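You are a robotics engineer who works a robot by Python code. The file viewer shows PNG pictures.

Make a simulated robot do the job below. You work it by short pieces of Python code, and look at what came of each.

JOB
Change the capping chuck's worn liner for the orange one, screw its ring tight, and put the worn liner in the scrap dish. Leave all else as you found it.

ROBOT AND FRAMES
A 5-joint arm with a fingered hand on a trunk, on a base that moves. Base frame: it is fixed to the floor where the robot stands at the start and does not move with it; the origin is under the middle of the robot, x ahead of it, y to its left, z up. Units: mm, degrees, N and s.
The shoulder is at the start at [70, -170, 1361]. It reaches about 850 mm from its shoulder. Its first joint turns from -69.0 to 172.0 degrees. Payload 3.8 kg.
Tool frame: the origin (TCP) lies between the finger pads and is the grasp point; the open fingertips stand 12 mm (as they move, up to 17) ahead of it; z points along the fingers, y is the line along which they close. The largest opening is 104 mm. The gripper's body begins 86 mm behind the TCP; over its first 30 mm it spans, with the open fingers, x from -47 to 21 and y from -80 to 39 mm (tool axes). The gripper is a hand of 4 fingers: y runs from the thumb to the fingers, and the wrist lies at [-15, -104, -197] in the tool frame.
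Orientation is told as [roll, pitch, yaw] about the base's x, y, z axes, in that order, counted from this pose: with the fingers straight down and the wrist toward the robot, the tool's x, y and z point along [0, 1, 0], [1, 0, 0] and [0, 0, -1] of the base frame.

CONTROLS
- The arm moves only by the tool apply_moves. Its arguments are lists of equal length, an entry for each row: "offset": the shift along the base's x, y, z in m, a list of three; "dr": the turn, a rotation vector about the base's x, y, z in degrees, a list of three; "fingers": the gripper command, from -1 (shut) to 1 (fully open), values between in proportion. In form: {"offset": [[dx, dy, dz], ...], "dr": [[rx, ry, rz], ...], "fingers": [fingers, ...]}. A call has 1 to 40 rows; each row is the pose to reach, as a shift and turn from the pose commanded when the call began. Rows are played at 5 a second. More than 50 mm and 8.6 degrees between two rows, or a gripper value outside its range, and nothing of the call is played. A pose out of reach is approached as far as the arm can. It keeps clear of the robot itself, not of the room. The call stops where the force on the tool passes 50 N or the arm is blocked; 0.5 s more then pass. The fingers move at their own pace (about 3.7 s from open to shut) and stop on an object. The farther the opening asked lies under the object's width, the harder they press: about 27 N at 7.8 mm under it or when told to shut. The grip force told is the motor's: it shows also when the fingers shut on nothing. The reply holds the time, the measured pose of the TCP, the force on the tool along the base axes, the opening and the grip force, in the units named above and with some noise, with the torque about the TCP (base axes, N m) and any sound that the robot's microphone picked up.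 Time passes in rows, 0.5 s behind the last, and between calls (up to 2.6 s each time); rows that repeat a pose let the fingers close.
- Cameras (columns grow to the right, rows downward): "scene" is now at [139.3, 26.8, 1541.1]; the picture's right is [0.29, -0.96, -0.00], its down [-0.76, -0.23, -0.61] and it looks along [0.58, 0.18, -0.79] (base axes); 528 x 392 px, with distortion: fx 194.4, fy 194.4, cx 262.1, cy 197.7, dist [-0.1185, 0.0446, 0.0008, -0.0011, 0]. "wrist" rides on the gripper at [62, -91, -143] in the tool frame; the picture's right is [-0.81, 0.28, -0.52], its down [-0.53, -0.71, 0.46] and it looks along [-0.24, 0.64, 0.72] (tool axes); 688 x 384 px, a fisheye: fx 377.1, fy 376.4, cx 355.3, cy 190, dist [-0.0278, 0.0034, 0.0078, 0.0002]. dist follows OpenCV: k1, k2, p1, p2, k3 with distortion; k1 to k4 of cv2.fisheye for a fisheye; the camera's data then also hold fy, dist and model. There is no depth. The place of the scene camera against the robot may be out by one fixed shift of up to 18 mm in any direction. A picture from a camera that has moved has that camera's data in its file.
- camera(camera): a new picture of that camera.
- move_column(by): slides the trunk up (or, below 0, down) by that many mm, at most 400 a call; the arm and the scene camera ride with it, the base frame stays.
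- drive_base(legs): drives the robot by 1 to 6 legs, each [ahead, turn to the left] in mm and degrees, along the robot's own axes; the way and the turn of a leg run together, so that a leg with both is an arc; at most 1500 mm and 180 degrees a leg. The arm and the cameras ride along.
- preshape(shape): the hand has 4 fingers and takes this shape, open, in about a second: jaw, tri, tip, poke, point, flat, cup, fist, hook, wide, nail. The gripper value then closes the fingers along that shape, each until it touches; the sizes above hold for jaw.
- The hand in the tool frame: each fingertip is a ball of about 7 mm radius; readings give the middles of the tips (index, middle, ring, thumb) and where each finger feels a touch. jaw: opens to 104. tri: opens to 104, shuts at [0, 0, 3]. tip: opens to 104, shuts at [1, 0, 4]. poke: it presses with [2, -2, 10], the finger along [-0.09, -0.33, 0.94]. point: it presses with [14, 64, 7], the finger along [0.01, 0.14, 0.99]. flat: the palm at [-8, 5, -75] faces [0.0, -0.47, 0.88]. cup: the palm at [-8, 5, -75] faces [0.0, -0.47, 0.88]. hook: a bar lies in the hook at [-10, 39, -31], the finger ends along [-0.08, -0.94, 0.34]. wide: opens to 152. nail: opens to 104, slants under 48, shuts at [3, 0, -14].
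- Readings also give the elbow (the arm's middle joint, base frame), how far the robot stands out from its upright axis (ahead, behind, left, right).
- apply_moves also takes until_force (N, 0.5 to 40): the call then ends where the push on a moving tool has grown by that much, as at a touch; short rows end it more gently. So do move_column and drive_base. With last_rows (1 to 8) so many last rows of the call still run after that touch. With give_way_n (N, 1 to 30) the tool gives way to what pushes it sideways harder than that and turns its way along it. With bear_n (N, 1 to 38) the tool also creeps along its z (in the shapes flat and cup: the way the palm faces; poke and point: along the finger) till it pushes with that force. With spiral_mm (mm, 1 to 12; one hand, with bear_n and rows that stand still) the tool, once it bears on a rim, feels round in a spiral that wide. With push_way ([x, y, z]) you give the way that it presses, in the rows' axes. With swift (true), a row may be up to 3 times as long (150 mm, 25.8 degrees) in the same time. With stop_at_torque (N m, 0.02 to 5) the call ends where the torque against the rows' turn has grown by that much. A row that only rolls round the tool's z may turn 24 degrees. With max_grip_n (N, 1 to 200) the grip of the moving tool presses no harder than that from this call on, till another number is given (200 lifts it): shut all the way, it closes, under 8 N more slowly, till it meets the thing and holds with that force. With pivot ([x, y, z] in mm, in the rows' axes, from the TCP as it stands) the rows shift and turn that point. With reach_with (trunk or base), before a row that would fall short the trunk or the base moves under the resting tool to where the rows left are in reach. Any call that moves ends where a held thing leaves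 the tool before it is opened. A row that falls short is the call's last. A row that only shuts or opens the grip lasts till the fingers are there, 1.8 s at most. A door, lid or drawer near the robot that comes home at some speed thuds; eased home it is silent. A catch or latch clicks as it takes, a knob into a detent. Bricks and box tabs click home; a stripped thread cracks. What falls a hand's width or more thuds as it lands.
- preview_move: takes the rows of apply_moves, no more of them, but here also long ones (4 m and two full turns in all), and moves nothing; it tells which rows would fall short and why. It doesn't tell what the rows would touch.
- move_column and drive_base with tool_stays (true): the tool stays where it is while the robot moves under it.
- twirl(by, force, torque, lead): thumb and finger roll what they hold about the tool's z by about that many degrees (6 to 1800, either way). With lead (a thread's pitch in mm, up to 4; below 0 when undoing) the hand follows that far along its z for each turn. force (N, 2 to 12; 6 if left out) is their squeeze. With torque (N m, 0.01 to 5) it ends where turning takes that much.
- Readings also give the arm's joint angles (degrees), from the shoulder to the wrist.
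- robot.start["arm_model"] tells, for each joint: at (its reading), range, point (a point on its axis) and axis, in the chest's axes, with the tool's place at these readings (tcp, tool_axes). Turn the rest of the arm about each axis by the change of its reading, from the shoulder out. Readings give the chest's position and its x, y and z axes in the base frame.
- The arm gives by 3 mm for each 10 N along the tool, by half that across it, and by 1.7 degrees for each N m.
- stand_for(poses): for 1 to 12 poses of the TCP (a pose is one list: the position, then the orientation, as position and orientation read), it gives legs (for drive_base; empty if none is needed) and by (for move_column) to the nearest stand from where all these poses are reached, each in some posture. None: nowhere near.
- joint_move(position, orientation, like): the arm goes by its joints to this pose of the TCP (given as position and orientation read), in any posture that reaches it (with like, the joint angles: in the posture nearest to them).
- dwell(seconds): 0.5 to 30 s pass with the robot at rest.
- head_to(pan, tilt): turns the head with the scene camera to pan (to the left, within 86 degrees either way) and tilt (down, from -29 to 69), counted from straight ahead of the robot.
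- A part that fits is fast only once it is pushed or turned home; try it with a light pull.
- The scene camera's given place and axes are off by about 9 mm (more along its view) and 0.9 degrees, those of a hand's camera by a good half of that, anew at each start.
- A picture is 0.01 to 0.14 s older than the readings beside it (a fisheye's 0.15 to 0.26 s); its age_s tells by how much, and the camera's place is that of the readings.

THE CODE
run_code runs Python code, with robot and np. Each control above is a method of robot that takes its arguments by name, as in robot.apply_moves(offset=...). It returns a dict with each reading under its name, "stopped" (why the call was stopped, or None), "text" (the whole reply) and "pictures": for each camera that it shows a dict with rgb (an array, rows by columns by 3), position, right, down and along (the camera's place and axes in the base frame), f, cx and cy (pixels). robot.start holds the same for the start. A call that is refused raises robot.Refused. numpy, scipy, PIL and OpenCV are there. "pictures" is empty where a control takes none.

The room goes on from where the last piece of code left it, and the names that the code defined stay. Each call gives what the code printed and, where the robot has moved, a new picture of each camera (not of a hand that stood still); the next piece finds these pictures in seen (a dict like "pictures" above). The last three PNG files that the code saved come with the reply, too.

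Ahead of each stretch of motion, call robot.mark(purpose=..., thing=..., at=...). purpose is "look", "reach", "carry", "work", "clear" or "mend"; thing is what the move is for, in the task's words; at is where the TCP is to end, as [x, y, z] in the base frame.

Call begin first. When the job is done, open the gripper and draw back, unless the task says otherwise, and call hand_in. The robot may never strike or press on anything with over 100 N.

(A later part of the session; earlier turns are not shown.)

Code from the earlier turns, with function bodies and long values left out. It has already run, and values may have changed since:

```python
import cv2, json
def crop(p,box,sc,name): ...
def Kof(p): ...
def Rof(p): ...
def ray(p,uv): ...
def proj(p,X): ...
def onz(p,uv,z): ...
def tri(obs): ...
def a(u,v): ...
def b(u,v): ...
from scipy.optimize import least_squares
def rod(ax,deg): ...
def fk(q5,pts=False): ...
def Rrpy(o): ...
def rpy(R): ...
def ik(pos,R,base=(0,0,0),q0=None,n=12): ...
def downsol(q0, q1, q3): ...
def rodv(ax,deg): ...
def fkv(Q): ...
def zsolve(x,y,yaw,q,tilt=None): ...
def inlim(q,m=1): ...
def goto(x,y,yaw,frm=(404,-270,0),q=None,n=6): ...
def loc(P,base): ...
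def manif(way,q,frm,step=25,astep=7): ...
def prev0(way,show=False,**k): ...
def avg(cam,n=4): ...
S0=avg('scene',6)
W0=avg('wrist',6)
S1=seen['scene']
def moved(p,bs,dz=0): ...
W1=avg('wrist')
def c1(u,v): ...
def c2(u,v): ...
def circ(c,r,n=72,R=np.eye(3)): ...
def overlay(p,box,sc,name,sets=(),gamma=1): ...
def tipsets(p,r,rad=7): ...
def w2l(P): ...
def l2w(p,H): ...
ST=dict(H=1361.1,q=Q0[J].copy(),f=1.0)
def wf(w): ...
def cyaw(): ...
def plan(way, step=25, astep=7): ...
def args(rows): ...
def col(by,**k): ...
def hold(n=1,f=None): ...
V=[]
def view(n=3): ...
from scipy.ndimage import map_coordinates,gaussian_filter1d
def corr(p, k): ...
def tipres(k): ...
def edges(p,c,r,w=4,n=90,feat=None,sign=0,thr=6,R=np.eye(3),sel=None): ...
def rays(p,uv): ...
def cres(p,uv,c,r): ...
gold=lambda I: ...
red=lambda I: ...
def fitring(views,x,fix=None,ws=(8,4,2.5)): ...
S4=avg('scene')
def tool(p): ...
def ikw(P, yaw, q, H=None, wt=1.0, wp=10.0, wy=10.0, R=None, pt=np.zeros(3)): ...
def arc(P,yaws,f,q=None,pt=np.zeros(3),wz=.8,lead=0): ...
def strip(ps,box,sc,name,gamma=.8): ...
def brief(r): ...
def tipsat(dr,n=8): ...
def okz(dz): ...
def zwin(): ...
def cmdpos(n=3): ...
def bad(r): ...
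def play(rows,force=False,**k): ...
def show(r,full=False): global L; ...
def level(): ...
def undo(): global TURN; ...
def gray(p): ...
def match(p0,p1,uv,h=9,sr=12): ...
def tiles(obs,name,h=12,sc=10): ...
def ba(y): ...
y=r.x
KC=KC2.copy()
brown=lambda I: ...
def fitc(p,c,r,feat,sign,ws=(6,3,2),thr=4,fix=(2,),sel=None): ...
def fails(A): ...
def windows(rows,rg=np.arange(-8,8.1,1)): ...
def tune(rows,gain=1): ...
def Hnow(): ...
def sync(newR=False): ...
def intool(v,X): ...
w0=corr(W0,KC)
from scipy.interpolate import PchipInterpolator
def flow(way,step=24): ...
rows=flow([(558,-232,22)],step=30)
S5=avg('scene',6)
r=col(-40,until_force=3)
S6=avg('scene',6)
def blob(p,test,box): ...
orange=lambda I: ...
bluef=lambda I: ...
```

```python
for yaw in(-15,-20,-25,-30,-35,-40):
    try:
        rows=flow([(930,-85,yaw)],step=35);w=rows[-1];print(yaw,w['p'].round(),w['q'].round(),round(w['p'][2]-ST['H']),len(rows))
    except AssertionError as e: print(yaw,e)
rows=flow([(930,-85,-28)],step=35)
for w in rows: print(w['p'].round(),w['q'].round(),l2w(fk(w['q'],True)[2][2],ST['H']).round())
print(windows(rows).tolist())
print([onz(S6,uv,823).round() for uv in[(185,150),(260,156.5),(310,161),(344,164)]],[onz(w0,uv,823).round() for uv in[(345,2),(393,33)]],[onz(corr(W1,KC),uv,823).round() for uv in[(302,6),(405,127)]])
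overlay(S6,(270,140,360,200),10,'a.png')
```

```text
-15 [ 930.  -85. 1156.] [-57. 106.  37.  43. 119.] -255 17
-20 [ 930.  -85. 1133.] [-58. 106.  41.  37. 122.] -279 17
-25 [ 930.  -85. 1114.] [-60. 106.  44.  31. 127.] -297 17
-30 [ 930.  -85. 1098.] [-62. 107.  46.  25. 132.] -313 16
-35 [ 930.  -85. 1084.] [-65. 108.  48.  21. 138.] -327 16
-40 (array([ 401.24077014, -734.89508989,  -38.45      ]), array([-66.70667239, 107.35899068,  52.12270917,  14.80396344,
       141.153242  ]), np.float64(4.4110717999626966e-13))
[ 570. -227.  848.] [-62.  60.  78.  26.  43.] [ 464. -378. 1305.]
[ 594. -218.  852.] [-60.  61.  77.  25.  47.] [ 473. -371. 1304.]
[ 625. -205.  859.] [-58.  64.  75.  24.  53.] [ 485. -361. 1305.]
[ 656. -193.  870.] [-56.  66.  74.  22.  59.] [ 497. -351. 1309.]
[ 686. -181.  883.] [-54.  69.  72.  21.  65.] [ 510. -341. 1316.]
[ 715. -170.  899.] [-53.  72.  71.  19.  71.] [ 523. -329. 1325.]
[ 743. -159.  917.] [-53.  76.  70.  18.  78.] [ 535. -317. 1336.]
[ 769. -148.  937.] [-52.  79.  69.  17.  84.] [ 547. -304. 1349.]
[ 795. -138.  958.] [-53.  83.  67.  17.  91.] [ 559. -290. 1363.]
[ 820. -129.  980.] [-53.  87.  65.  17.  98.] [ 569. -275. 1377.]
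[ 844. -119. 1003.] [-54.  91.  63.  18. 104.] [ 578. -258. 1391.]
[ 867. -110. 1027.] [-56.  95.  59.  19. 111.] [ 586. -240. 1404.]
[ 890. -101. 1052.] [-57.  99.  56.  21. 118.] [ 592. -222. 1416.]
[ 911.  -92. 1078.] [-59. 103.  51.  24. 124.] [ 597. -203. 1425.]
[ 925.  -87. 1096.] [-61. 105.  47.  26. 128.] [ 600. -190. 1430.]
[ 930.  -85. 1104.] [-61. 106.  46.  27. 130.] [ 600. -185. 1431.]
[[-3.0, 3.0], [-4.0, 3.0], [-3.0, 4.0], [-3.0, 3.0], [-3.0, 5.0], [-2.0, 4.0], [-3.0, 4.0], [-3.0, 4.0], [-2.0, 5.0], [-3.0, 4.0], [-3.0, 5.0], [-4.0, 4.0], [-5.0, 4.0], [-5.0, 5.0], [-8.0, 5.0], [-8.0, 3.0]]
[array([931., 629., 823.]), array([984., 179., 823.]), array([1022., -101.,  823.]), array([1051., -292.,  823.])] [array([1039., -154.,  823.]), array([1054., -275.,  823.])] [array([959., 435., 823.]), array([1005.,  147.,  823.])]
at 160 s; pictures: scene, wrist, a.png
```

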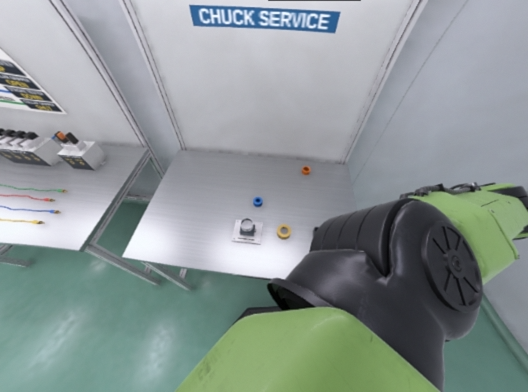

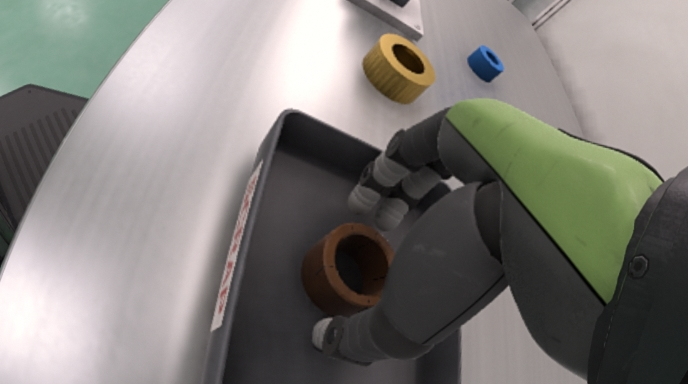

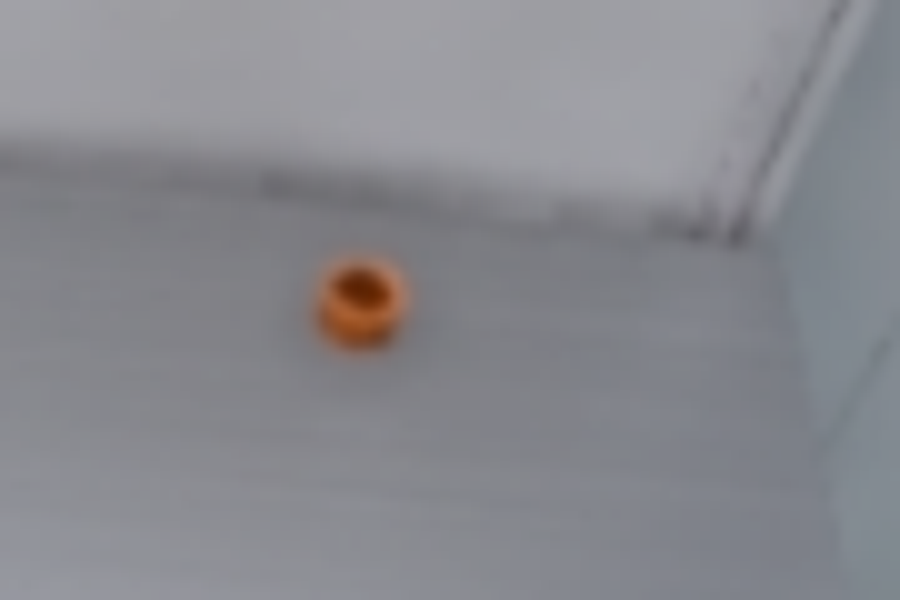

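```python
col(32);sync()
robot.mark(purpose='reach',thing="the orange liner",at=[935,-83,848])
r=play(tune(flow([(932,-84,-28)],step=32)));view()
assert not bad(r)
r=col(895-ST['p'][2]);sync();view()
```

```text
time_s: 161.3 | position: [557.9, -233.6, 878.5] | orientation: [-0.2, 0.1, 84.5] | wrist_force: [0.0, -0.7, -0.1] | moment: [-0.02, -0.02, -0.01] | gripper_width: 59.6 | finger_force: 0.0 | fingertips: [[8.8, 36.9, 3.7], [-8.7, 37.0, 4.1], [-25.3, -6.8, -56.1], [0.1, -38.0, 2.8]] | chest position: [83.4, -107.1, 1441.8]
  cmd [ 558.1 -231.8  878.9] 1443.2 [-896.0, 44.0]
  sync [-0. -0. -0.] [ 558.1 -231.9  878.9] H 1443.2 -> 1442.8
  tune [0.0, 0.0, 0.5, 0.5, 1.5, 1.5, 0.5, 0.5, 1.5, 1.5, 1.5, 0.5, 0.0, 0.0, -1.0, -3.0, -3.0, -3.0] min width 6.0
time_s: 165.3 | position: [930.3, -83.4, 1135.6] | orientation: [-0.1, 0.1, 34.7] | wrist_force: [-0.2, -0.4, 1.0] | moment: [0.0, 0.01, -0.03] | gripper_width: 59.6 | finger_force: 0.1 | fingertips: [[8.8, 36.9, 3.7], [-8.7, 37.0, 4.1], [-25.3, -6.8, -56.1], [0.1, -38.0, 2.8]] | chest position: [82.9, -106.8, 1442.3]
  cmd [ 932.   -84.  1136.9] [ 0.   0.  34.6] [-61.4 106.7  44.8  28.  130.4]
view 36
time_s: 168.5 | position: [931.1, -83.3, 894.9] | orientation: [-0.1, 0.0, 34.7] | wrist_force: [0.1, 0.3, 0.0] | moment: [-0.01, 0.02, 0.02] | gripper_width: 59.6 | finger_force: 0.1 | fingertips: [[8.8, 36.9, 3.7], [-8.7, 37.0, 4.1], [-25.3, -6.8, -56.1], [0.1, -38.0, 2.8]] | chest position: [83.4, -107.0, 1201.2]
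  cmd [932. -84. 895.] 1200.8 [-654.0, 286.0]
  sync [-1.2  0.4  0.3] [930.8 -83.6 895.3] H 1200.8 -> 1201.5
view 37
at 169 s; pictures: scene, wrist
```

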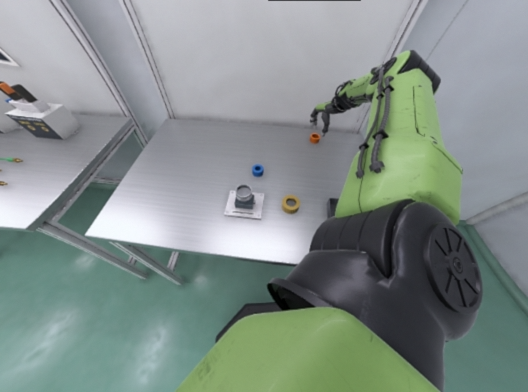

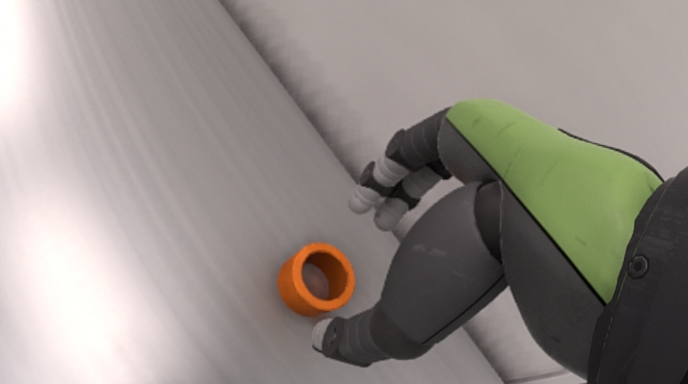

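```python
show(robot.dwell(seconds=.5));view()
c=corr(V[-1],KC);x0=onz(c,(327,273),845)
for z in(842,845,848): print(fitc(c,onz(c,(327,273),z),21,brown,-1,thr=10,ws=(8,3,2)))
x=fitc(c,x0,21,brown,-1,thr=10,ws=(8,3,2))[0];xi=fitc(c,x[:3],15,red,1,thr=8);print(xi,tool(V[-1])[0],intool(V[-1],x))
overlay(c,(265,225,375,330),8,'a.png',[circ(x[:3],x[3]),circ(x[:3]-[0,0,22],x[3]),circ(xi[0][:3],xi[0][3])])
# the worn liner as it stood in the dish, for size
c=corr(V[35],KC);xw=fitc(c,[558,-231,848],21,brown,-1,sel=lambda a,u:u[0]<378)[0];print(xw,tool(V[35])[0])
overlay(c,(290,210,410,330),7,'b.png',[circ(xw[:3],xw[3]),circ(xw[:3]-[0,0,22],xw[3])],gamma=.6)
```

```text
time_s: 169.0 | position: [930.6, -82.7, 894.6] | orientation: [-0.1, 0.1, 34.7] | wrist_force: [-0.3, -0.5, 0.0] | mean force: [-0.1, -0.53, 0.14] | moment: [0.02, -0.03, -0.03] | gripper_width: 59.6 | finger_force: 0.0 | fingertips: [[8.8, 36.9, 3.7], [-8.7, 37.0, 4.1], [-25.3, -6.8, -56.1], [0.1, -38.0, 2.8]] | chest position: [83.5, -107.0, 1201.2]
view 38
(array([944.65, -79.48, 842.  ,  21.61]), 0.17, 82)
(array([942.74, -79.5 , 845.  ,  21.28]), 0.16, 82)
(array([940.84, -79.52, 848.  ,  20.95]), 0.15, 82)
(array([942.73, -79.46, 845.  ,  15.43]), 0.19, 90) [929.91240402 -83.30271623 894.92507022] [-4.09600231 12.65003435 49.94323318]
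[ 558.32 -229.87  848.     20.94] [ 557.43873916 -230.91652189  846.37219298]
at 169 s; pictures: scene, wrist, a.png, b.png
```

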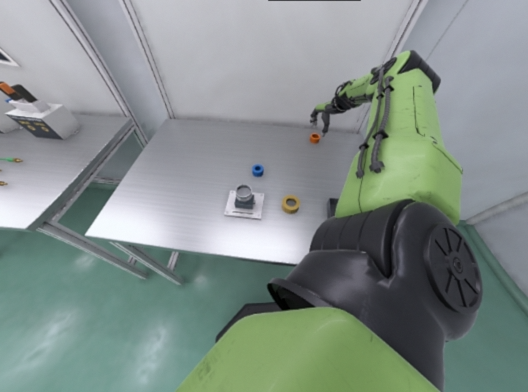

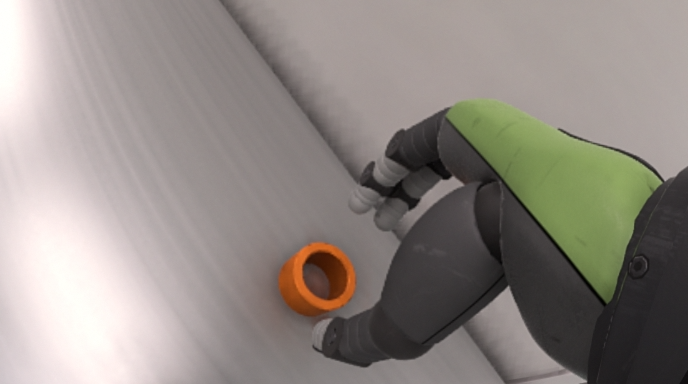

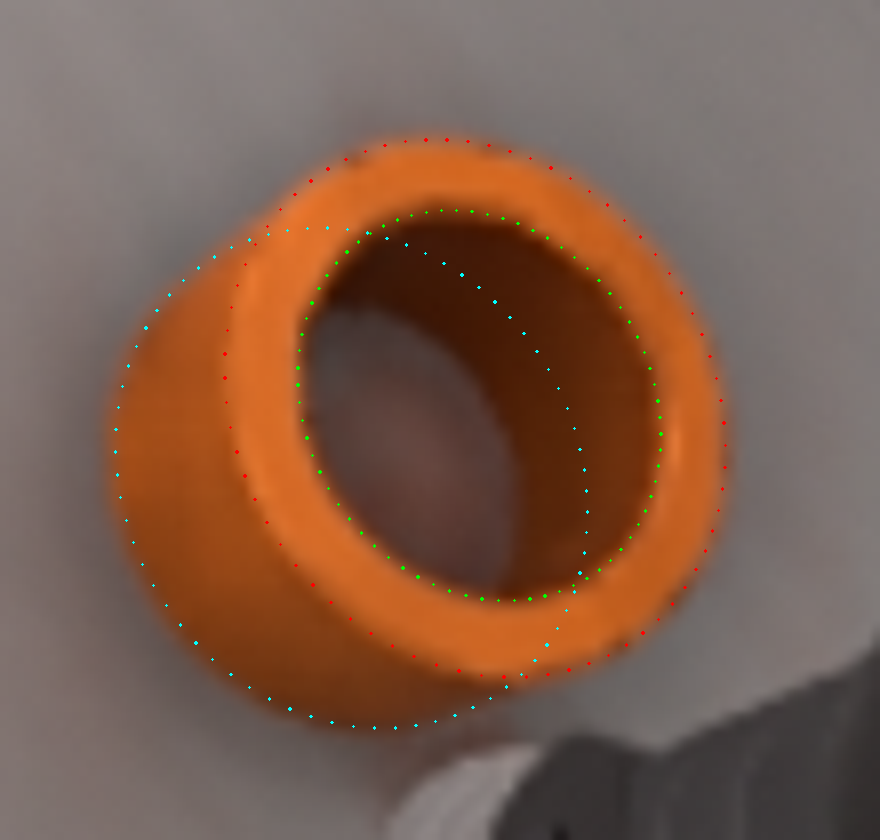

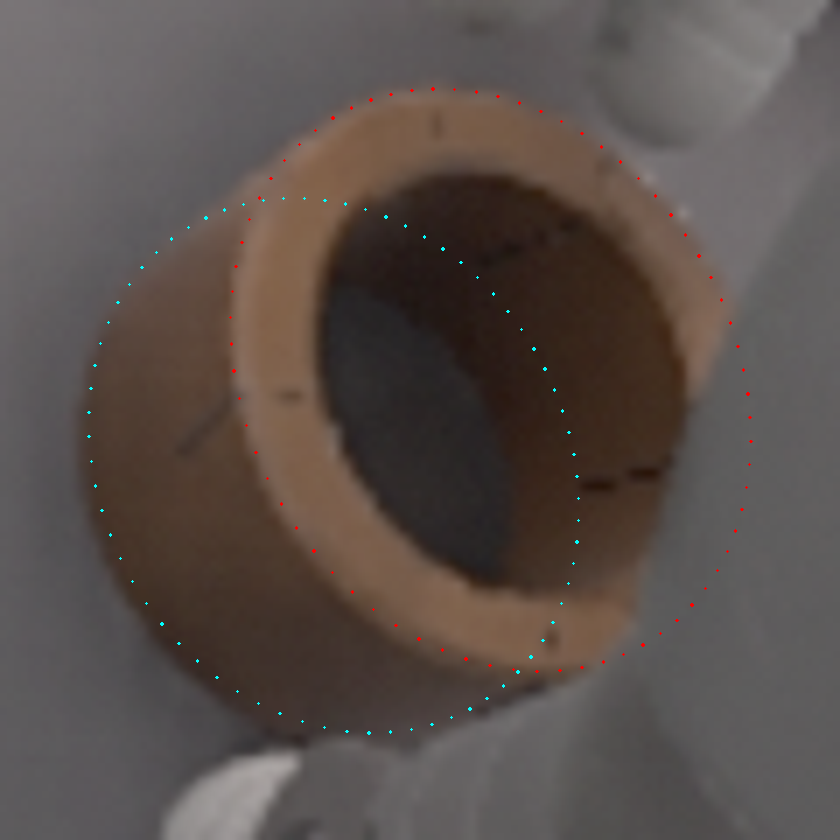

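```python
rows=plan([(942.3,-79.8,-31)],step=6);print([(w['p'].round(),w['q'].round()) for w in rows],windows(rows).tolist())
r=play(rows);view();assert not bad(r)
c=corr(V[-1],KC);x=fitc(c,[942,-79.5,846],21,brown,-1,thr=10,ws=(8,3,2))[0];print(x,intool(V[-1],x))
col(844.7-r['position'][2]);sync();view()
```

```text
[(array([935., -82., 901.]), array([-62., 107.,  44.,  28., 132.])), (array([938., -81., 905.]), array([-63., 108.,  43.,  28., 134.])), (array([942., -80., 910.]), array([-63., 109.,  42.,  29., 135.]))] [[-8.0, 5.0], [-8.0, 6.0], [-8.0, 6.0]]
time_s: 170.0 | position: [942.2, -80.2, 908.6] | orientation: [-0.1, 0.0, 31.8] | wrist_force: [0.1, -0.8, -0.1] | moment: [-0.02, 0.01, -0.01] | gripper_width: 59.6 | finger_force: 0.0 | fingertips: [[8.8, 36.9, 3.7], [-8.7, 37.0, 4.1], [-25.3, -6.8, -56.1], [0.1, -38.0, 2.8]] | chest position: [83.6, -106.9, 1201.2]
  cmd [942.3 -79.8 909.8] [ 0.   0.  31.6] [-63.5 108.7  42.   28.9 135.4]
view 39
[942.81 -80.43 846.    21.22] [-0.26582992  1.8185119  63.3489652 ]
time_s: 171.3 | position: [942.7, -80.5, 847.6] | orientation: [-0.1, -0.1, 31.8] | wrist_force: [0.4, 0.3, -0.2] | moment: [0.01, 0.0, -0.02] | gripper_width: 59.6 | finger_force: 0.1 | fingertips: [[8.8, 36.9, 3.7], [-8.7, 37.0, 4.1], [-25.3, -6.8, -56.1], [0.1, -38.0, 2.8]] | chest position: [83.1, -106.4, 1136.9]
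  cmd [942.3 -79.8 845.9] 1137.6 [-590.0, 350.0]
  sync [ 0.6 -0.4  0.1] [942.9 -80.2 846. ] H 1137.6 -> 1137.3
view 40
at 171 s; pictures: scene, wrist
```

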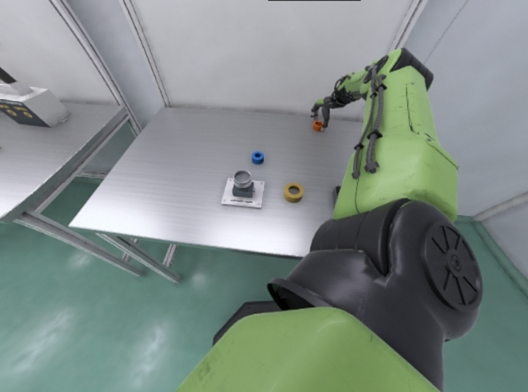

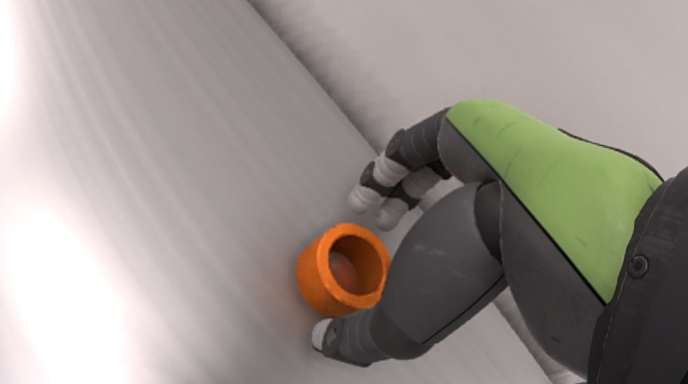

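```python
play(hold(1,wf(52)));view()
def fitliner(v,X,sel=lambda a,u:u[0]<378 and u[1]<295):
    c=corr(v,KC);x=np.array(X,float)
    for w in(6,3,2):
        eo=edges(c,x,21.17,w,feat=brown,sign=-1,thr=8,sel=sel);ei=edges(c,x,15.35,w,feat=red,sign=1,thr=8,sel=sel)
        o=least_squares(lambda y:np.r_[cres(c,eo,y,21.17),cres(c,ei,y,15.35)],x,loss='cauchy',f_scale=.4);x=o.x
    return x.round(2)
x=fitliner(V[-1],[942,-80,846]);print(x,intool(V[-1],x),tool(V[-1])[0],fitliner(V[38],[942,-80,846]))
strip([V[35],V[-1]],(290,200,410,335),6,'a.png')
```

```text
time_s: 172.2 | position: [941.5, -79.6, 844.2] | orientation: [-0.1, 0.0, 31.8] | wrist_force: [0.2, 1.7, 0.1] | mean force: [0.18, -0.14, -0.32] | moment: [-0.04, -0.01, 0.0] | gripper_width: 52.2 | finger_force: 0.1 | fingertips: [[8.9, 32.6, 4.3], [-8.6, 33.5, 4.1], [-24.9, -7.7, -55.1], [-0.7, -34.1, 2.1]] | chest position: [83.5, -106.4, 1136.9]
  cmd [942.9 -80.2 846. ] [ 0.   0.  31.6] [-63.4 108.8  41.8  29.1 135.1]
view 41
[942.66 -79.61 844.1 ] [0.43951473 0.58124697 0.41992003] [942.39707217 -80.2891383  844.52068391] [942.14 -79.48 845.97]
at 172 s; pictures: scene, wrist, a.png
```

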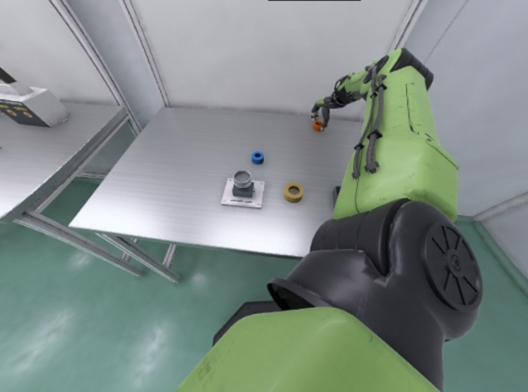

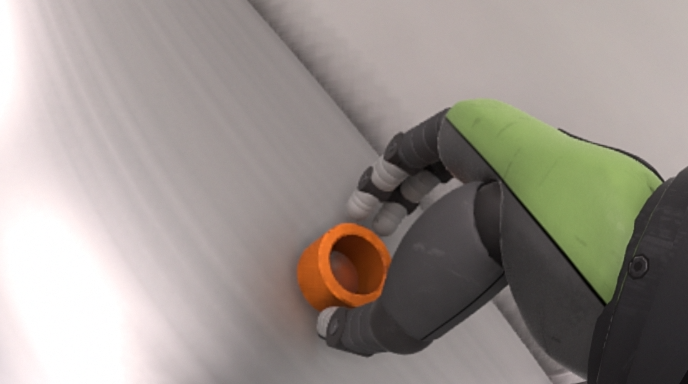

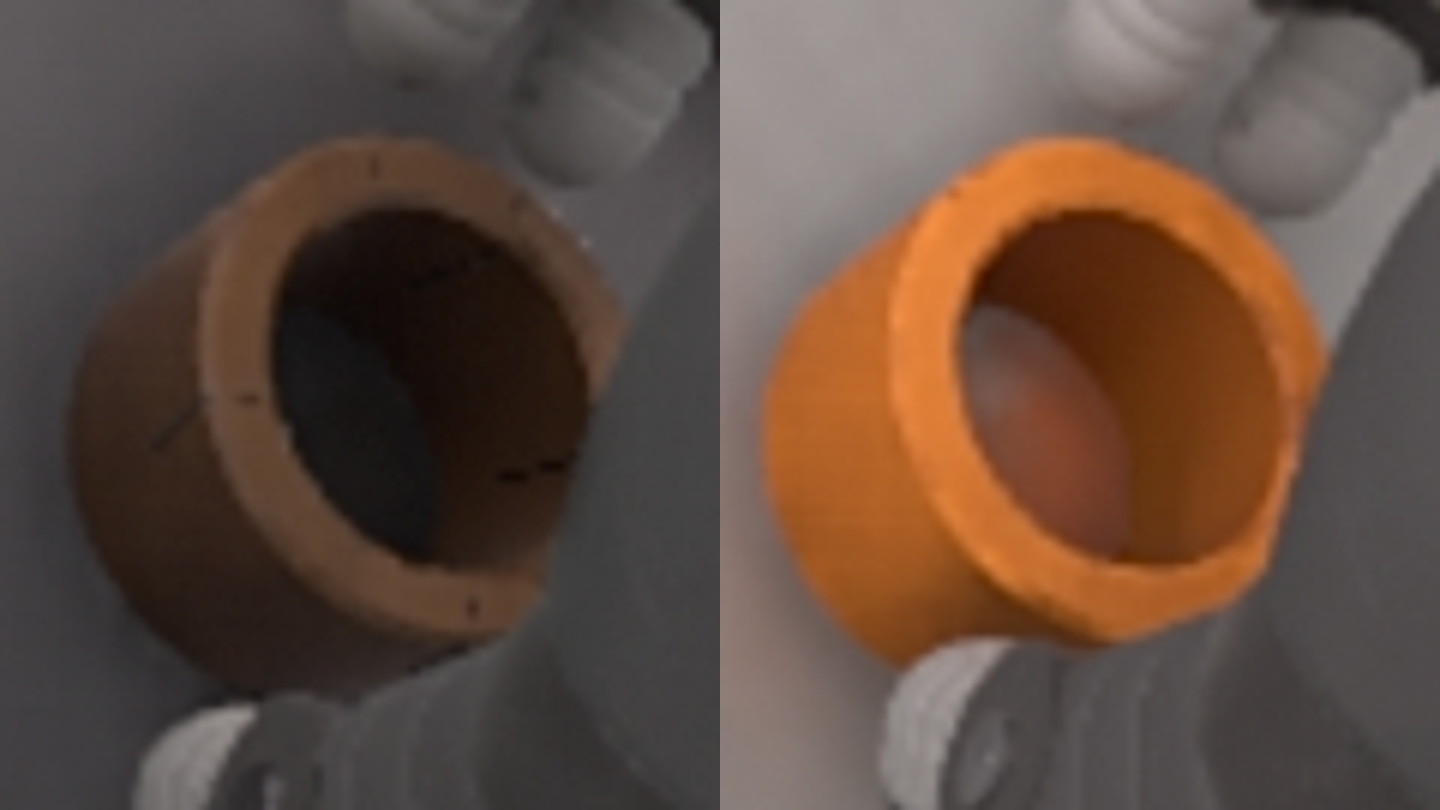

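```python
col(-2.2)
r=play(hold(3,wf(26)),max_grip_n=14);view()
x=fitliner(V[-1],[942,-80,845]);print(x,intool(V[-1],x))
assert r['finger_force']>6
robot.mark(purpose='carry',thing="the orange liner",at=[523,111,914])
rows=flow([(760,-50,-3),(620,10,20),(523.2,111,35)],step=30)
print([(w['p'].round().tolist()) for w in rows])
```

```text
time_s: 172.9 | position: [943.0, -81.0, 843.2] | orientation: [0.0, 0.0, 31.8] | wrist_force: [-0.1, 0.5, -0.3] | moment: [-0.01, 0.0, 0.01] | gripper_width: 52.1 | finger_force: 0.0 | fingertips: [[8.9, 32.6, 4.3], [-8.6, 33.5, 4.1], [-24.9, -7.7, -55.1], [-0.7, -34.1, 2.1]] | chest position: [83.5, -106.7, 1134.4]
  cmd [942.9 -80.2 843.8] 1135.1 [-588.0, 352.0]
time_s: 174.4 | position: [942.8, -80.8, 843.6] | orientation: [-0.1, 0.0, 31.8] | wrist_force: [0.6, -0.8, 0.2] | mean force: [0.08, 0.06, 0.01] | moment: [0.02, -0.01, -0.01] | gripper_width: 35.3 | finger_force: 14.1 | fingertips: [[9.3, 24.1, 3.6], [-9.6, 25.3, 3.7], [-24.4, -6.9, -62.4], [0.3, -24.9, 2.9]] | touch: [[8.1, 20.9, 4.3], [-7.3, 20.4, 4.5], -, [0.5, -19.6, 2.6]] | chest position: [83.1, -106.7, 1134.6]
  cmd [942.9 -80.2 843.8] [ 0.   0.  31.6] [-63.4 108.8  41.8  29.1 135.1]
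view 42
[943.55 -78.46 845.32] [ 1.02715262  1.20401801 -1.57680694]
[[937.0, -80.0, 835.0], [923.0, -79.0, 817.0], [904.0, -77.0, 795.0], [883.0, -75.0, 774.0], [860.0, -71.0, 756.0], [836.0, -67.0, 738.0], [812.0, -62.0, 723.0], [786.0, -56.0, 709.0], [760.0, -50.0, 697.0], [733.0, -42.0, 688.0], [705.0, -33.0, 682.0], [678.0, -21.0, 680.0], [652.0, -8.0, 681.0], [626.0, 6.0, 686.0], [603.0, 22.0, 695.0], [583.0, 40.0, 708.0], [565.0, 58.0, 723.0], [549.0, 76.0, 740.0], [535.0, 94.0, 759.0], [527.0, 106.0, 772.0], [523.0, 111.0, 778.0]]
at 174 s; pictures: scene, wrist
```

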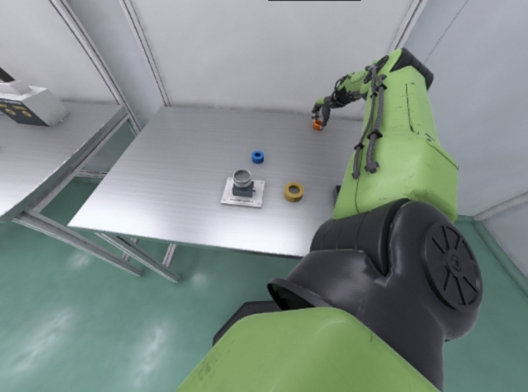

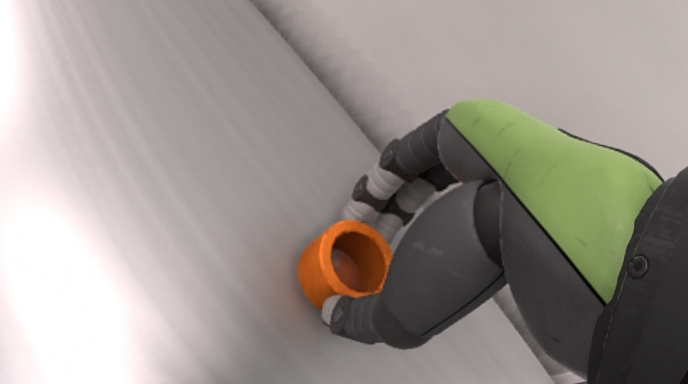

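```python
rows=flow([(523.2,110.5,35)],step=30);P=np.array([w['p'] for w in rows]);print(P.round().tolist())
up=max(900-P[:,2].min(),950-P[np.linalg.norm(P[:,:2]-[523,111],axis=1)<75,2].min());print(up)
col(up);sync()
r=play(tune(flow([(523.2,110.5,35)],step=30)));assert not bad(r);view()
col(938-ST['p'][2]);show(robot.dwell(seconds=.8));sync();view()
overlay(V[-1],(250,200,410,360),6,'a.png',gamma=.8)
```

```text
[[937.0, -77.0, 836.0], [923.0, -71.0, 819.0], [903.0, -62.0, 799.0], [881.0, -52.0, 781.0], [858.0, -42.0, 766.0], [834.0, -31.0, 752.0], [808.0, -19.0, 741.0], [782.0, -7.0, 733.0], [756.0, 5.0, 726.0], [729.0, 17.0, 722.0], [702.0, 29.0, 721.0], [675.0, 42.0, 722.0], [648.0, 54.0, 725.0], [621.0, 66.0, 731.0], [595.0, 78.0, 739.0], [570.0, 89.0, 750.0], [546.0, 100.0, 763.0], [530.0, 108.0, 773.0], [523.0, 111.0, 778.0]]
200.02117162393984
time_s: 177.3 | position: [943.1, -80.6, 1042.7] | orientation: [-0.1, 0.0, 31.8] | wrist_force: [-0.1, 0.1, -0.3] | moment: [-0.03, 0.01, -0.03] | gripper_width: 35.9 | finger_force: 13.9 | fingertips: [[7.9, 24.6, 4.6], [-9.6, 25.3, 3.7], [-25.4, -3.9, -66.6], [0.3, -24.9, 2.9]] | touch: [[7.7, 21.1, 4.1], [-6.8, 20.4, 3.9], -, [1.0, -20.1, 3.0]] | chest position: [85.2, -106.5, 1335.6]
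  cmd [ 942.9  -80.2 1043.8] 1335.1 [-788.0, 152.0]
  sync [-0. -0.  0.] [ 942.9  -80.2 1043.8] H 1335.1 -> 1335.7
  tune [-1.5, -0.5, -1.0, 0.0, 0.5, 0.5, 0.0, 0.0, 1.0, 1.0, 0.0, 0.0, -1.0, -0.5, 0.0, -1.5, 0.0, -1.0, -1.0] min width 5.0
time_s: 181.4 | position: [523.4, 110.2, 976.9] | orientation: [-0.3, 0.0, 97.5] | wrist_force: [-0.6, -1.3, 0.0] | moment: [-0.01, -0.03, -0.01] | gripper_width: 36.0 | finger_force: 13.9 | fingertips: [[7.9, 24.6, 4.6], [-9.7, 23.3, 4.4], [-25.4, -3.9, -66.6], [0.3, -24.9, 2.9]] | touch: [[7.9, 20.9, 4.2], [-8.5, 20.1, 4.0], -, [1.3, -19.2, 3.0]] | chest position: [83.1, -107.3, 1335.7]
  cmd [523.2 110.5 977.1] [ 0.   0.  97.6] [-49.2 113.3 122.9 -10.8  85.7]
view 43
time_s: 182.5 | position: [523.9, 110.8, 938.5] | orientation: [-0.3, -0.1, 97.5] | wrist_force: [0.2, 0.1, -0.6] | moment: [0.0, -0.02, 0.03] | gripper_width: 36.0 | finger_force: 13.8 | fingertips: [[7.9, 24.6, 4.6], [-9.7, 23.3, 4.4], [-25.4, -3.9, -66.6], [0.3, -24.9, 2.9]] | touch: [[8.1, 20.9, 4.7], [-8.0, 19.8, 4.2], -, [0.7, -19.6, 2.4]] | chest position: [84.0, -107.1, 1295.3]
  cmd [523.2 110.5 938. ] 1296.5 [-749.0, 191.0]
time_s: 183.3 | position: [524.3, 110.4, 938.0] | orientation: [-0.2, -0.1, 97.5] | wrist_force: [-0.2, 0.4, -0.9] | mean force: [0.09, -0.22, 0.07] | moment: [-0.03, 0.0, -0.04] | gripper_width: 36.0 | finger_force: 13.8 | fingertips: [[7.9, 24.6, 4.6], [-9.7, 23.3, 4.4], [-25.4, -3.9, -66.6], [0.3, -24.9, 2.9]] | touch: [[8.4, 21.7, 4.0], [-8.2, 20.7, 4.4], -, [0.7, -20.0, 3.0]] | chest position: [84.4, -107.2, 1295.3]
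  sync [ 0.1 -0.8  0.6] [523.3 109.7 938.6] H 1296.5 -> 1296.0
view 44
at 183 s; pictures: scene, wrist, a.png
```

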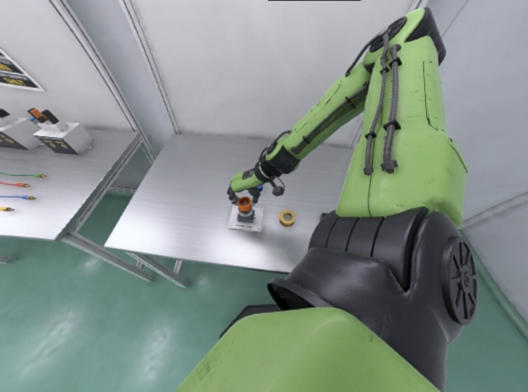

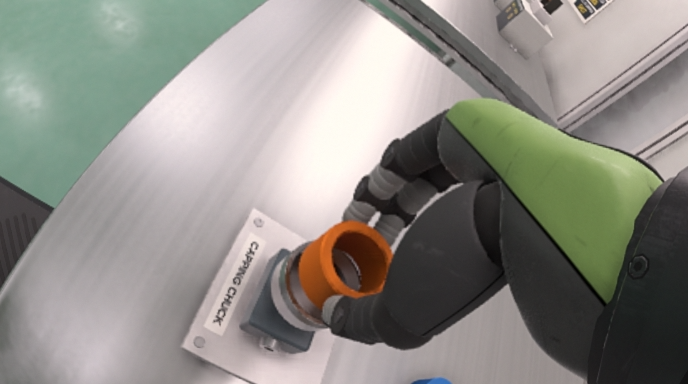

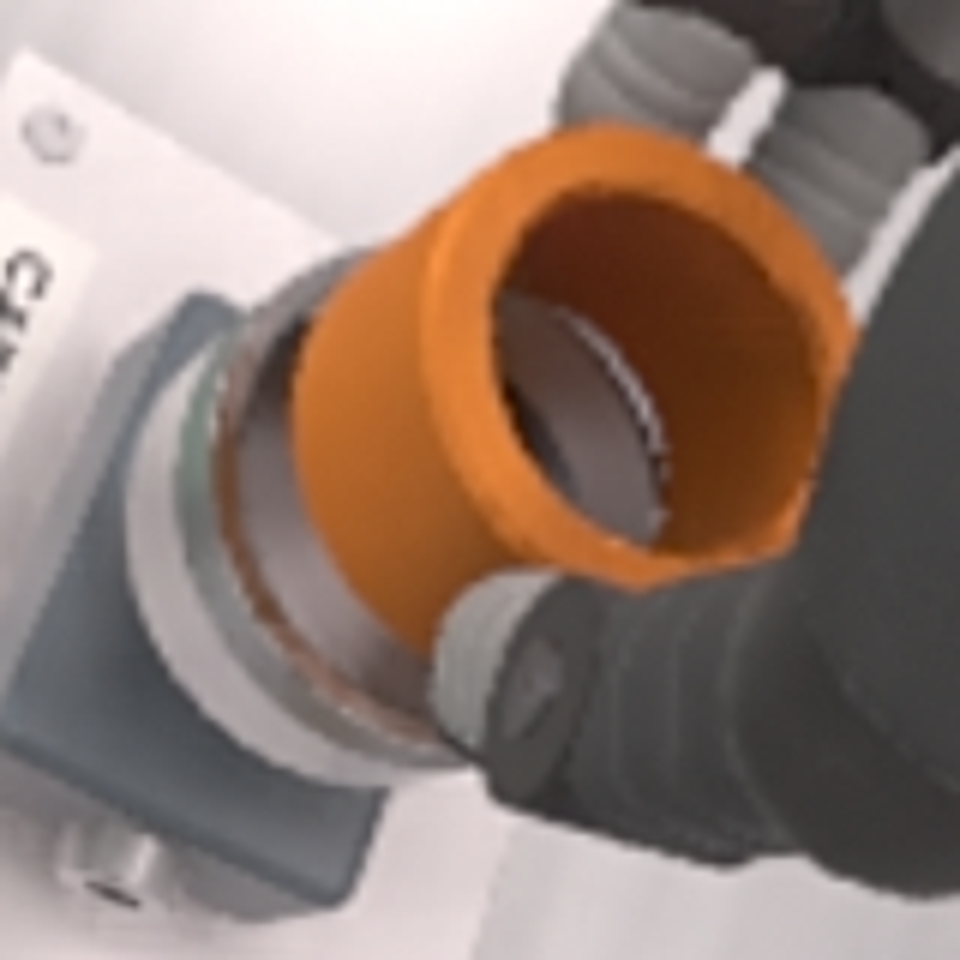

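```python
F3=y[6:18].reshape(4,3)[[0,1,3]]
uv31=np.array([[270.5,212],[205,340.5],[277.5,347]]);print(proj(corr(V[31],KC),F3).round(1))
def shift(v,refv=31):
    # apparent shift of the plate in this view against the reference view
    c0=corr(V[refv],KC);u0=proj(c0,F3).round();X=np.array([onz(c0,u,z) for u,z in zip(u0,F3[:,2])]);c=corr(v,KC);up=proj(c,X);uv=[]
    g0,g1=gray(V[refv]).astype(np.float32),gray(v).astype(np.float32)
    for a0,a1,x in zip(u0,up,X):
        sc=np.linalg.norm(x-c['position'])/np.linalg.norm(x-c0['position']);t=np.arange(-8,8.01,.25);T=map_coordinates(g0,np.meshgrid(a0[1]+t*sc,a0[0]+t*sc,indexing='ij'),order=3)
        t=np.arange(-14,14.01,.25);I=map_coordinates(g1,np.meshgrid(a1[1]+t,a1[0]+t,indexing='ij'),order=3)
        m=cv2.matchTemplate(I,T,cv2.TM_CCOEFF_NORMED);j,i=np.unravel_index(m.argmax(),m.shape);uv.append(a1+[i*.25-6,j*.25-6])
    o=least_squares(lambda d:np.r_[(proj(c,X+d)-uv).ravel()/.3,d/1.0],np.zeros(3));return o.x,np.abs(o.fun[:6]).max()*.3
for i in(31,32,44):
    d,e=shift(V[i]);x=fitliner(V[i],tool(V[i])[0]+[0,0,1.7]);print(i,tool(V[i])[0].round(1),d.round(2),round(e,2),x,(x-d).round(2),intool(V[i],x).round(2))
def ov(i,name):
    d,e=shift(V[i]);x=fitliner(V[i],tool(V[i])[0]+[0,0,1.7]);c=np.array([523.5,111.3,0])+d
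    overlay(corr(V[i],KC),(260,210,405,345),7,name,[circ(x,21.17),circ(x-[0,0,23.5],21.17),circ(c+[0,0,904],24.3),circ(c+[0,0,882],25)],gamma=.7)
ov(31,'a.png');ov(44,'b.png')
```

```text
[[270.2 208.4]
 [205.9 338.9]
 [282.9 345.3]]
31 [523.  110.3 912.3] [0. 0. 0.] 0.0 [525.13 114.45 909.97] [525.13 114.45 909.97] [-2.64  3.82  2.39]
32 [523.7 109.6 938.3] [0.64 0.92 1.37] 0.27 [525.63 112.35 937.32] [524.99 111.43 935.95] [-2.25  2.51  0.95]
44 [522.4 109.9 938.7] [-1.33  1.03  1.65] 0.33 [521.83 111.77 939.35] [523.16 110.74 937.7 ] [ 0.28  1.91 -0.66]
at 183 s; pictures: a.png, b.png
```

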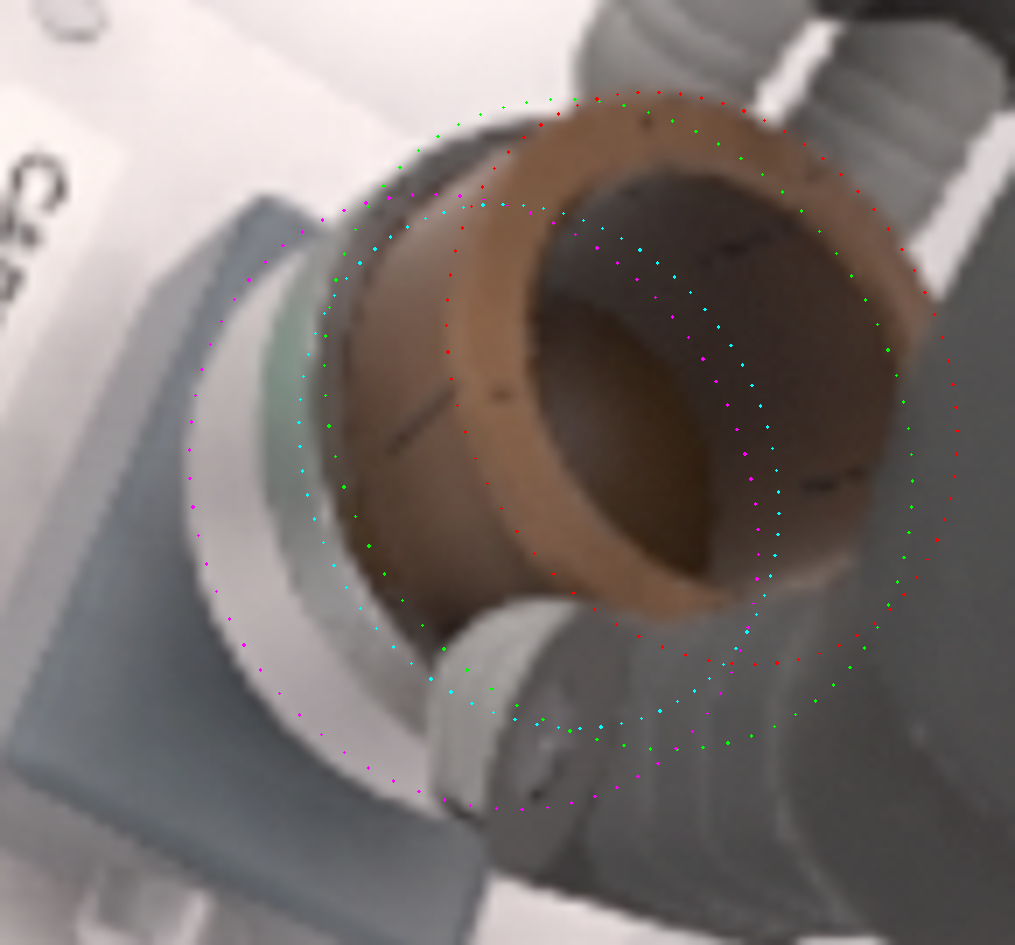

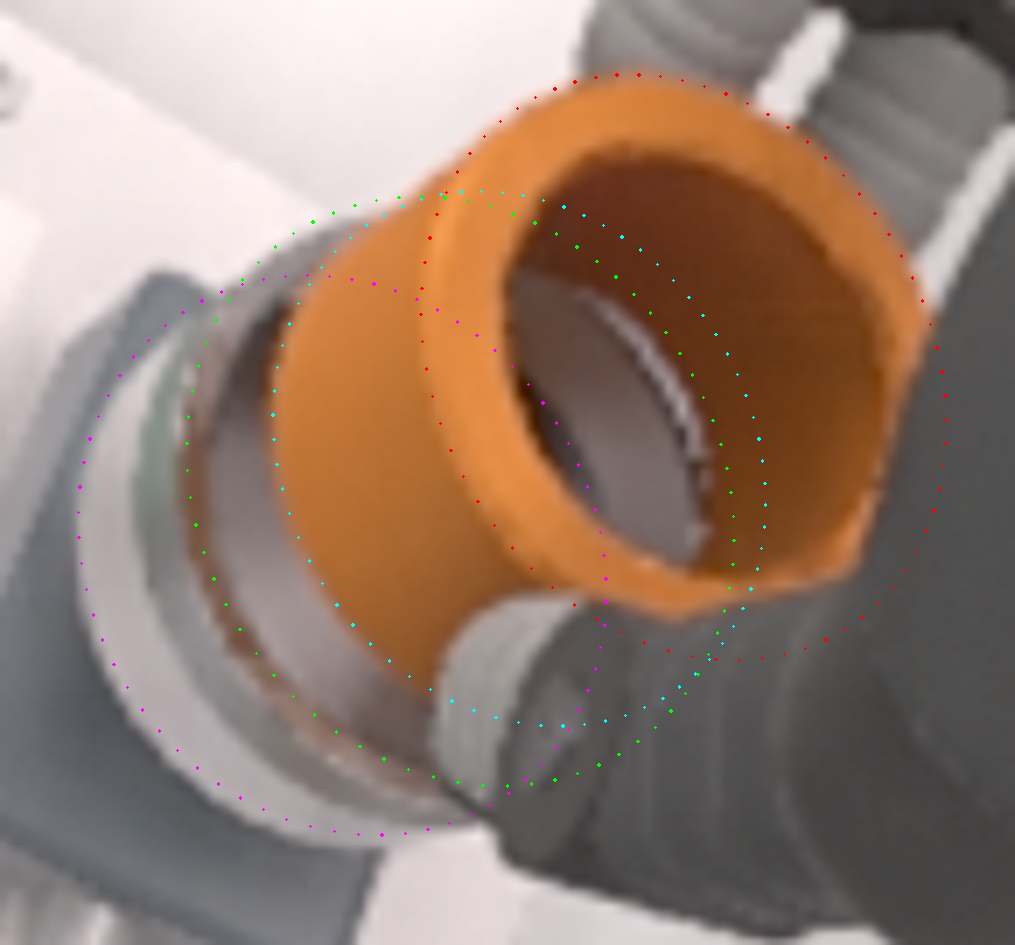

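```python
def nudge(dx,dy,dz=0,n=1,**k):
    w=dict(p=ST['p']+[dx,dy,dz],R=ST['R'],q=ST['q'],f=ST['f']);return play([w]*n,**k)
nudge(1.0,.8,0);view()
d,e=shift(V[-1]);print((tool(V[-1])[0]-d).round(2))
r=col(-26,until_force=3);sync();view()
overlay(V[-1],(250,190,410,350),6,'a.png',gamma=.8)
```

```text
time_s: 183.8 | position: [524.4, 109.7, 938.9] | orientation: [-0.2, -0.1, 97.5] | wrist_force: [-0.1, -0.3, 0.7] | moment: [0.0, -0.01, 0.01] | gripper_width: 36.0 | finger_force: 14.5 | fingertips: [[7.9, 24.6, 4.6], [-9.7, 23.3, 4.4], [-25.4, -3.9, -66.6], [0.3, -24.9, 2.9]] | touch: [[6.9, 21.0, 3.9], [-8.2, 19.6, 4.3], -, [0.9, -19.8, 2.4]] | chest position: [84.5, -109.1, 1297.1]
  cmd [524.3 110.5 938.6] [ 0.   0.  97.6] [-49.1 113.1 123.  -11.1  85.5]
view 45
[523.42 108.98 936.94]
time_s: 186.2 | position: [524.5, 110.0, 916.2] | orientation: [-0.1, -0.2, 97.5] | wrist_force: [0.1, 1.0, -0.4] | moment: [0.05, -0.02, 0.01] | gripper_width: 35.8 | finger_force: 14.2 | fingertips: [[7.9, 24.6, 4.6], [-10.0, 23.8, 3.8], [-25.4, -3.9, -66.6], [0.3, -24.9, 2.9]] | touch: [[7.8, 21.1, 4.1], [-8.3, 20.1, 3.5], -, [0.3, -20.9, 3.0]] | chest position: [84.4, -107.5, 1272.2] | stopped: the force on the tool changed by as much as was asked; the commanded pose is now the measured one
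  cmd [524.3 110.5 915.7] 1273.1 [-725.0, 215.0]
  sync [-0.1 -0.2 -0.5] [524.2 110.3 915.2] H 1273.1 -> 1272.5
view 46
at 186 s; pictures: scene, wrist, a.png
```

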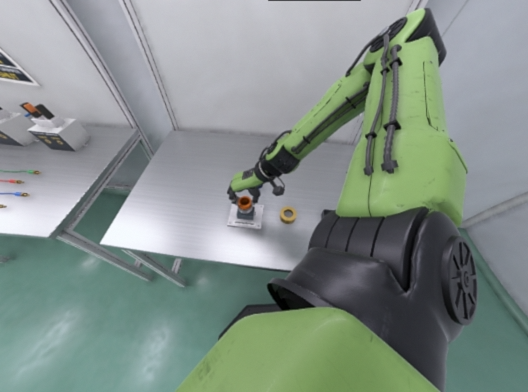

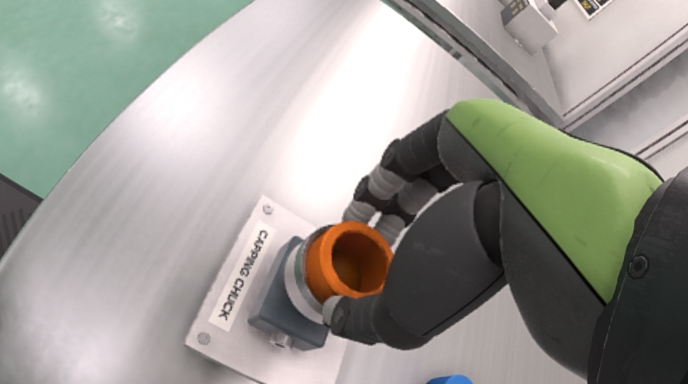

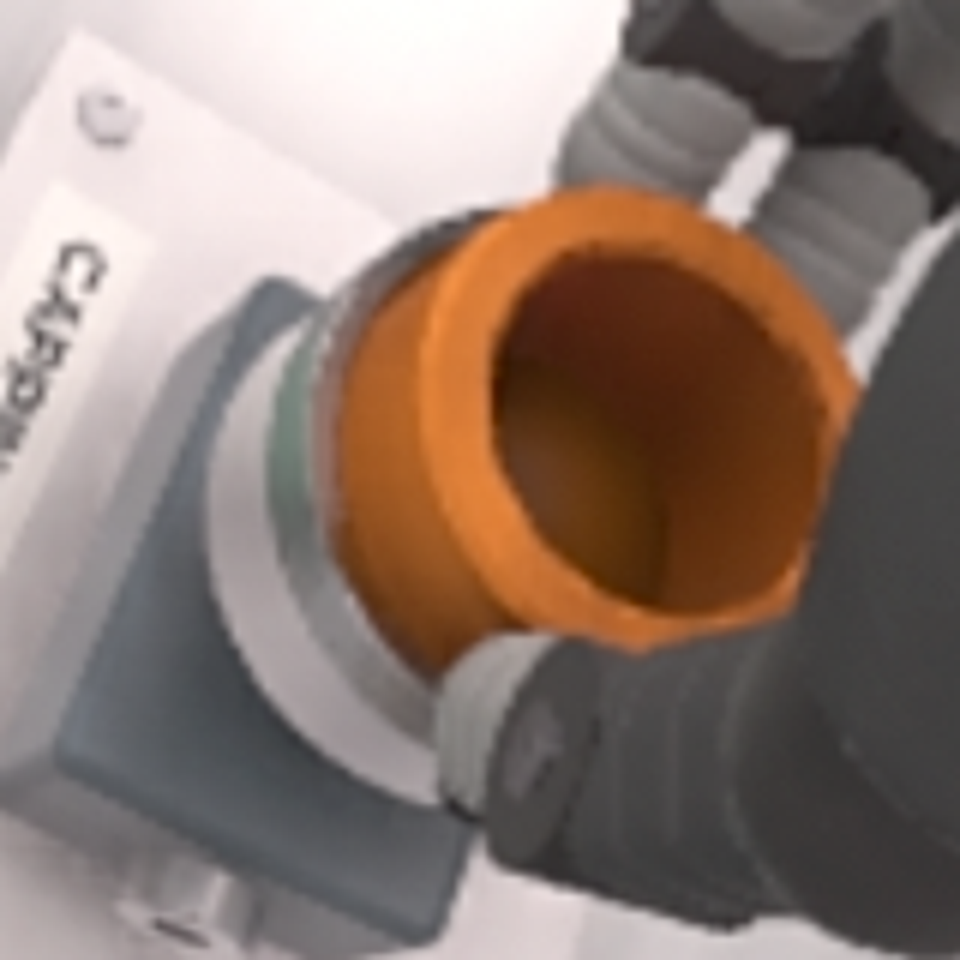

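```python
robot.mark(purpose='clear',thing="the orange liner",at=[524,110,1008])
play(hold(1,wf(70)));view()
d,e=shift(V[-1]);x=fitliner(V[-1],[523.5,111,914.5]);print(d.round(1),(x-d).round(1),(tool(V[-1])[0]-d).round(1))
strip([V[31],V[46],V[47]],(275,205,405,335),4,'a.png')
```

```text
time_s: 187.7 | position: [524.6, 109.8, 915.9] | orientation: [-0.1, -0.1, 97.6] | wrist_force: [-0.8, -0.4, -0.2] | mean force: [0.01, 0.02, 0.38] | moment: [-0.02, -0.01, -0.01] | gripper_width: 68.5 | finger_force: 0.1 | fingertips: [[9.0, 41.2, 3.8], [-9.3, 42.2, 4.5], [-25.1, -6.2, -56.8], [0.4, -42.5, 2.9]] | chest position: [84.4, -107.5, 1272.2]
  cmd [524.2 110.3 915.2] [ 0.   0.  97.6] [-49.1 113.  122.9 -10.9  85.4]
view 47
[-0.5  0.7  1.3] [524.1 109.7 914. ] [524.6 108.7 913.8]
at 188 s; pictures: scene, wrist, a.png
```

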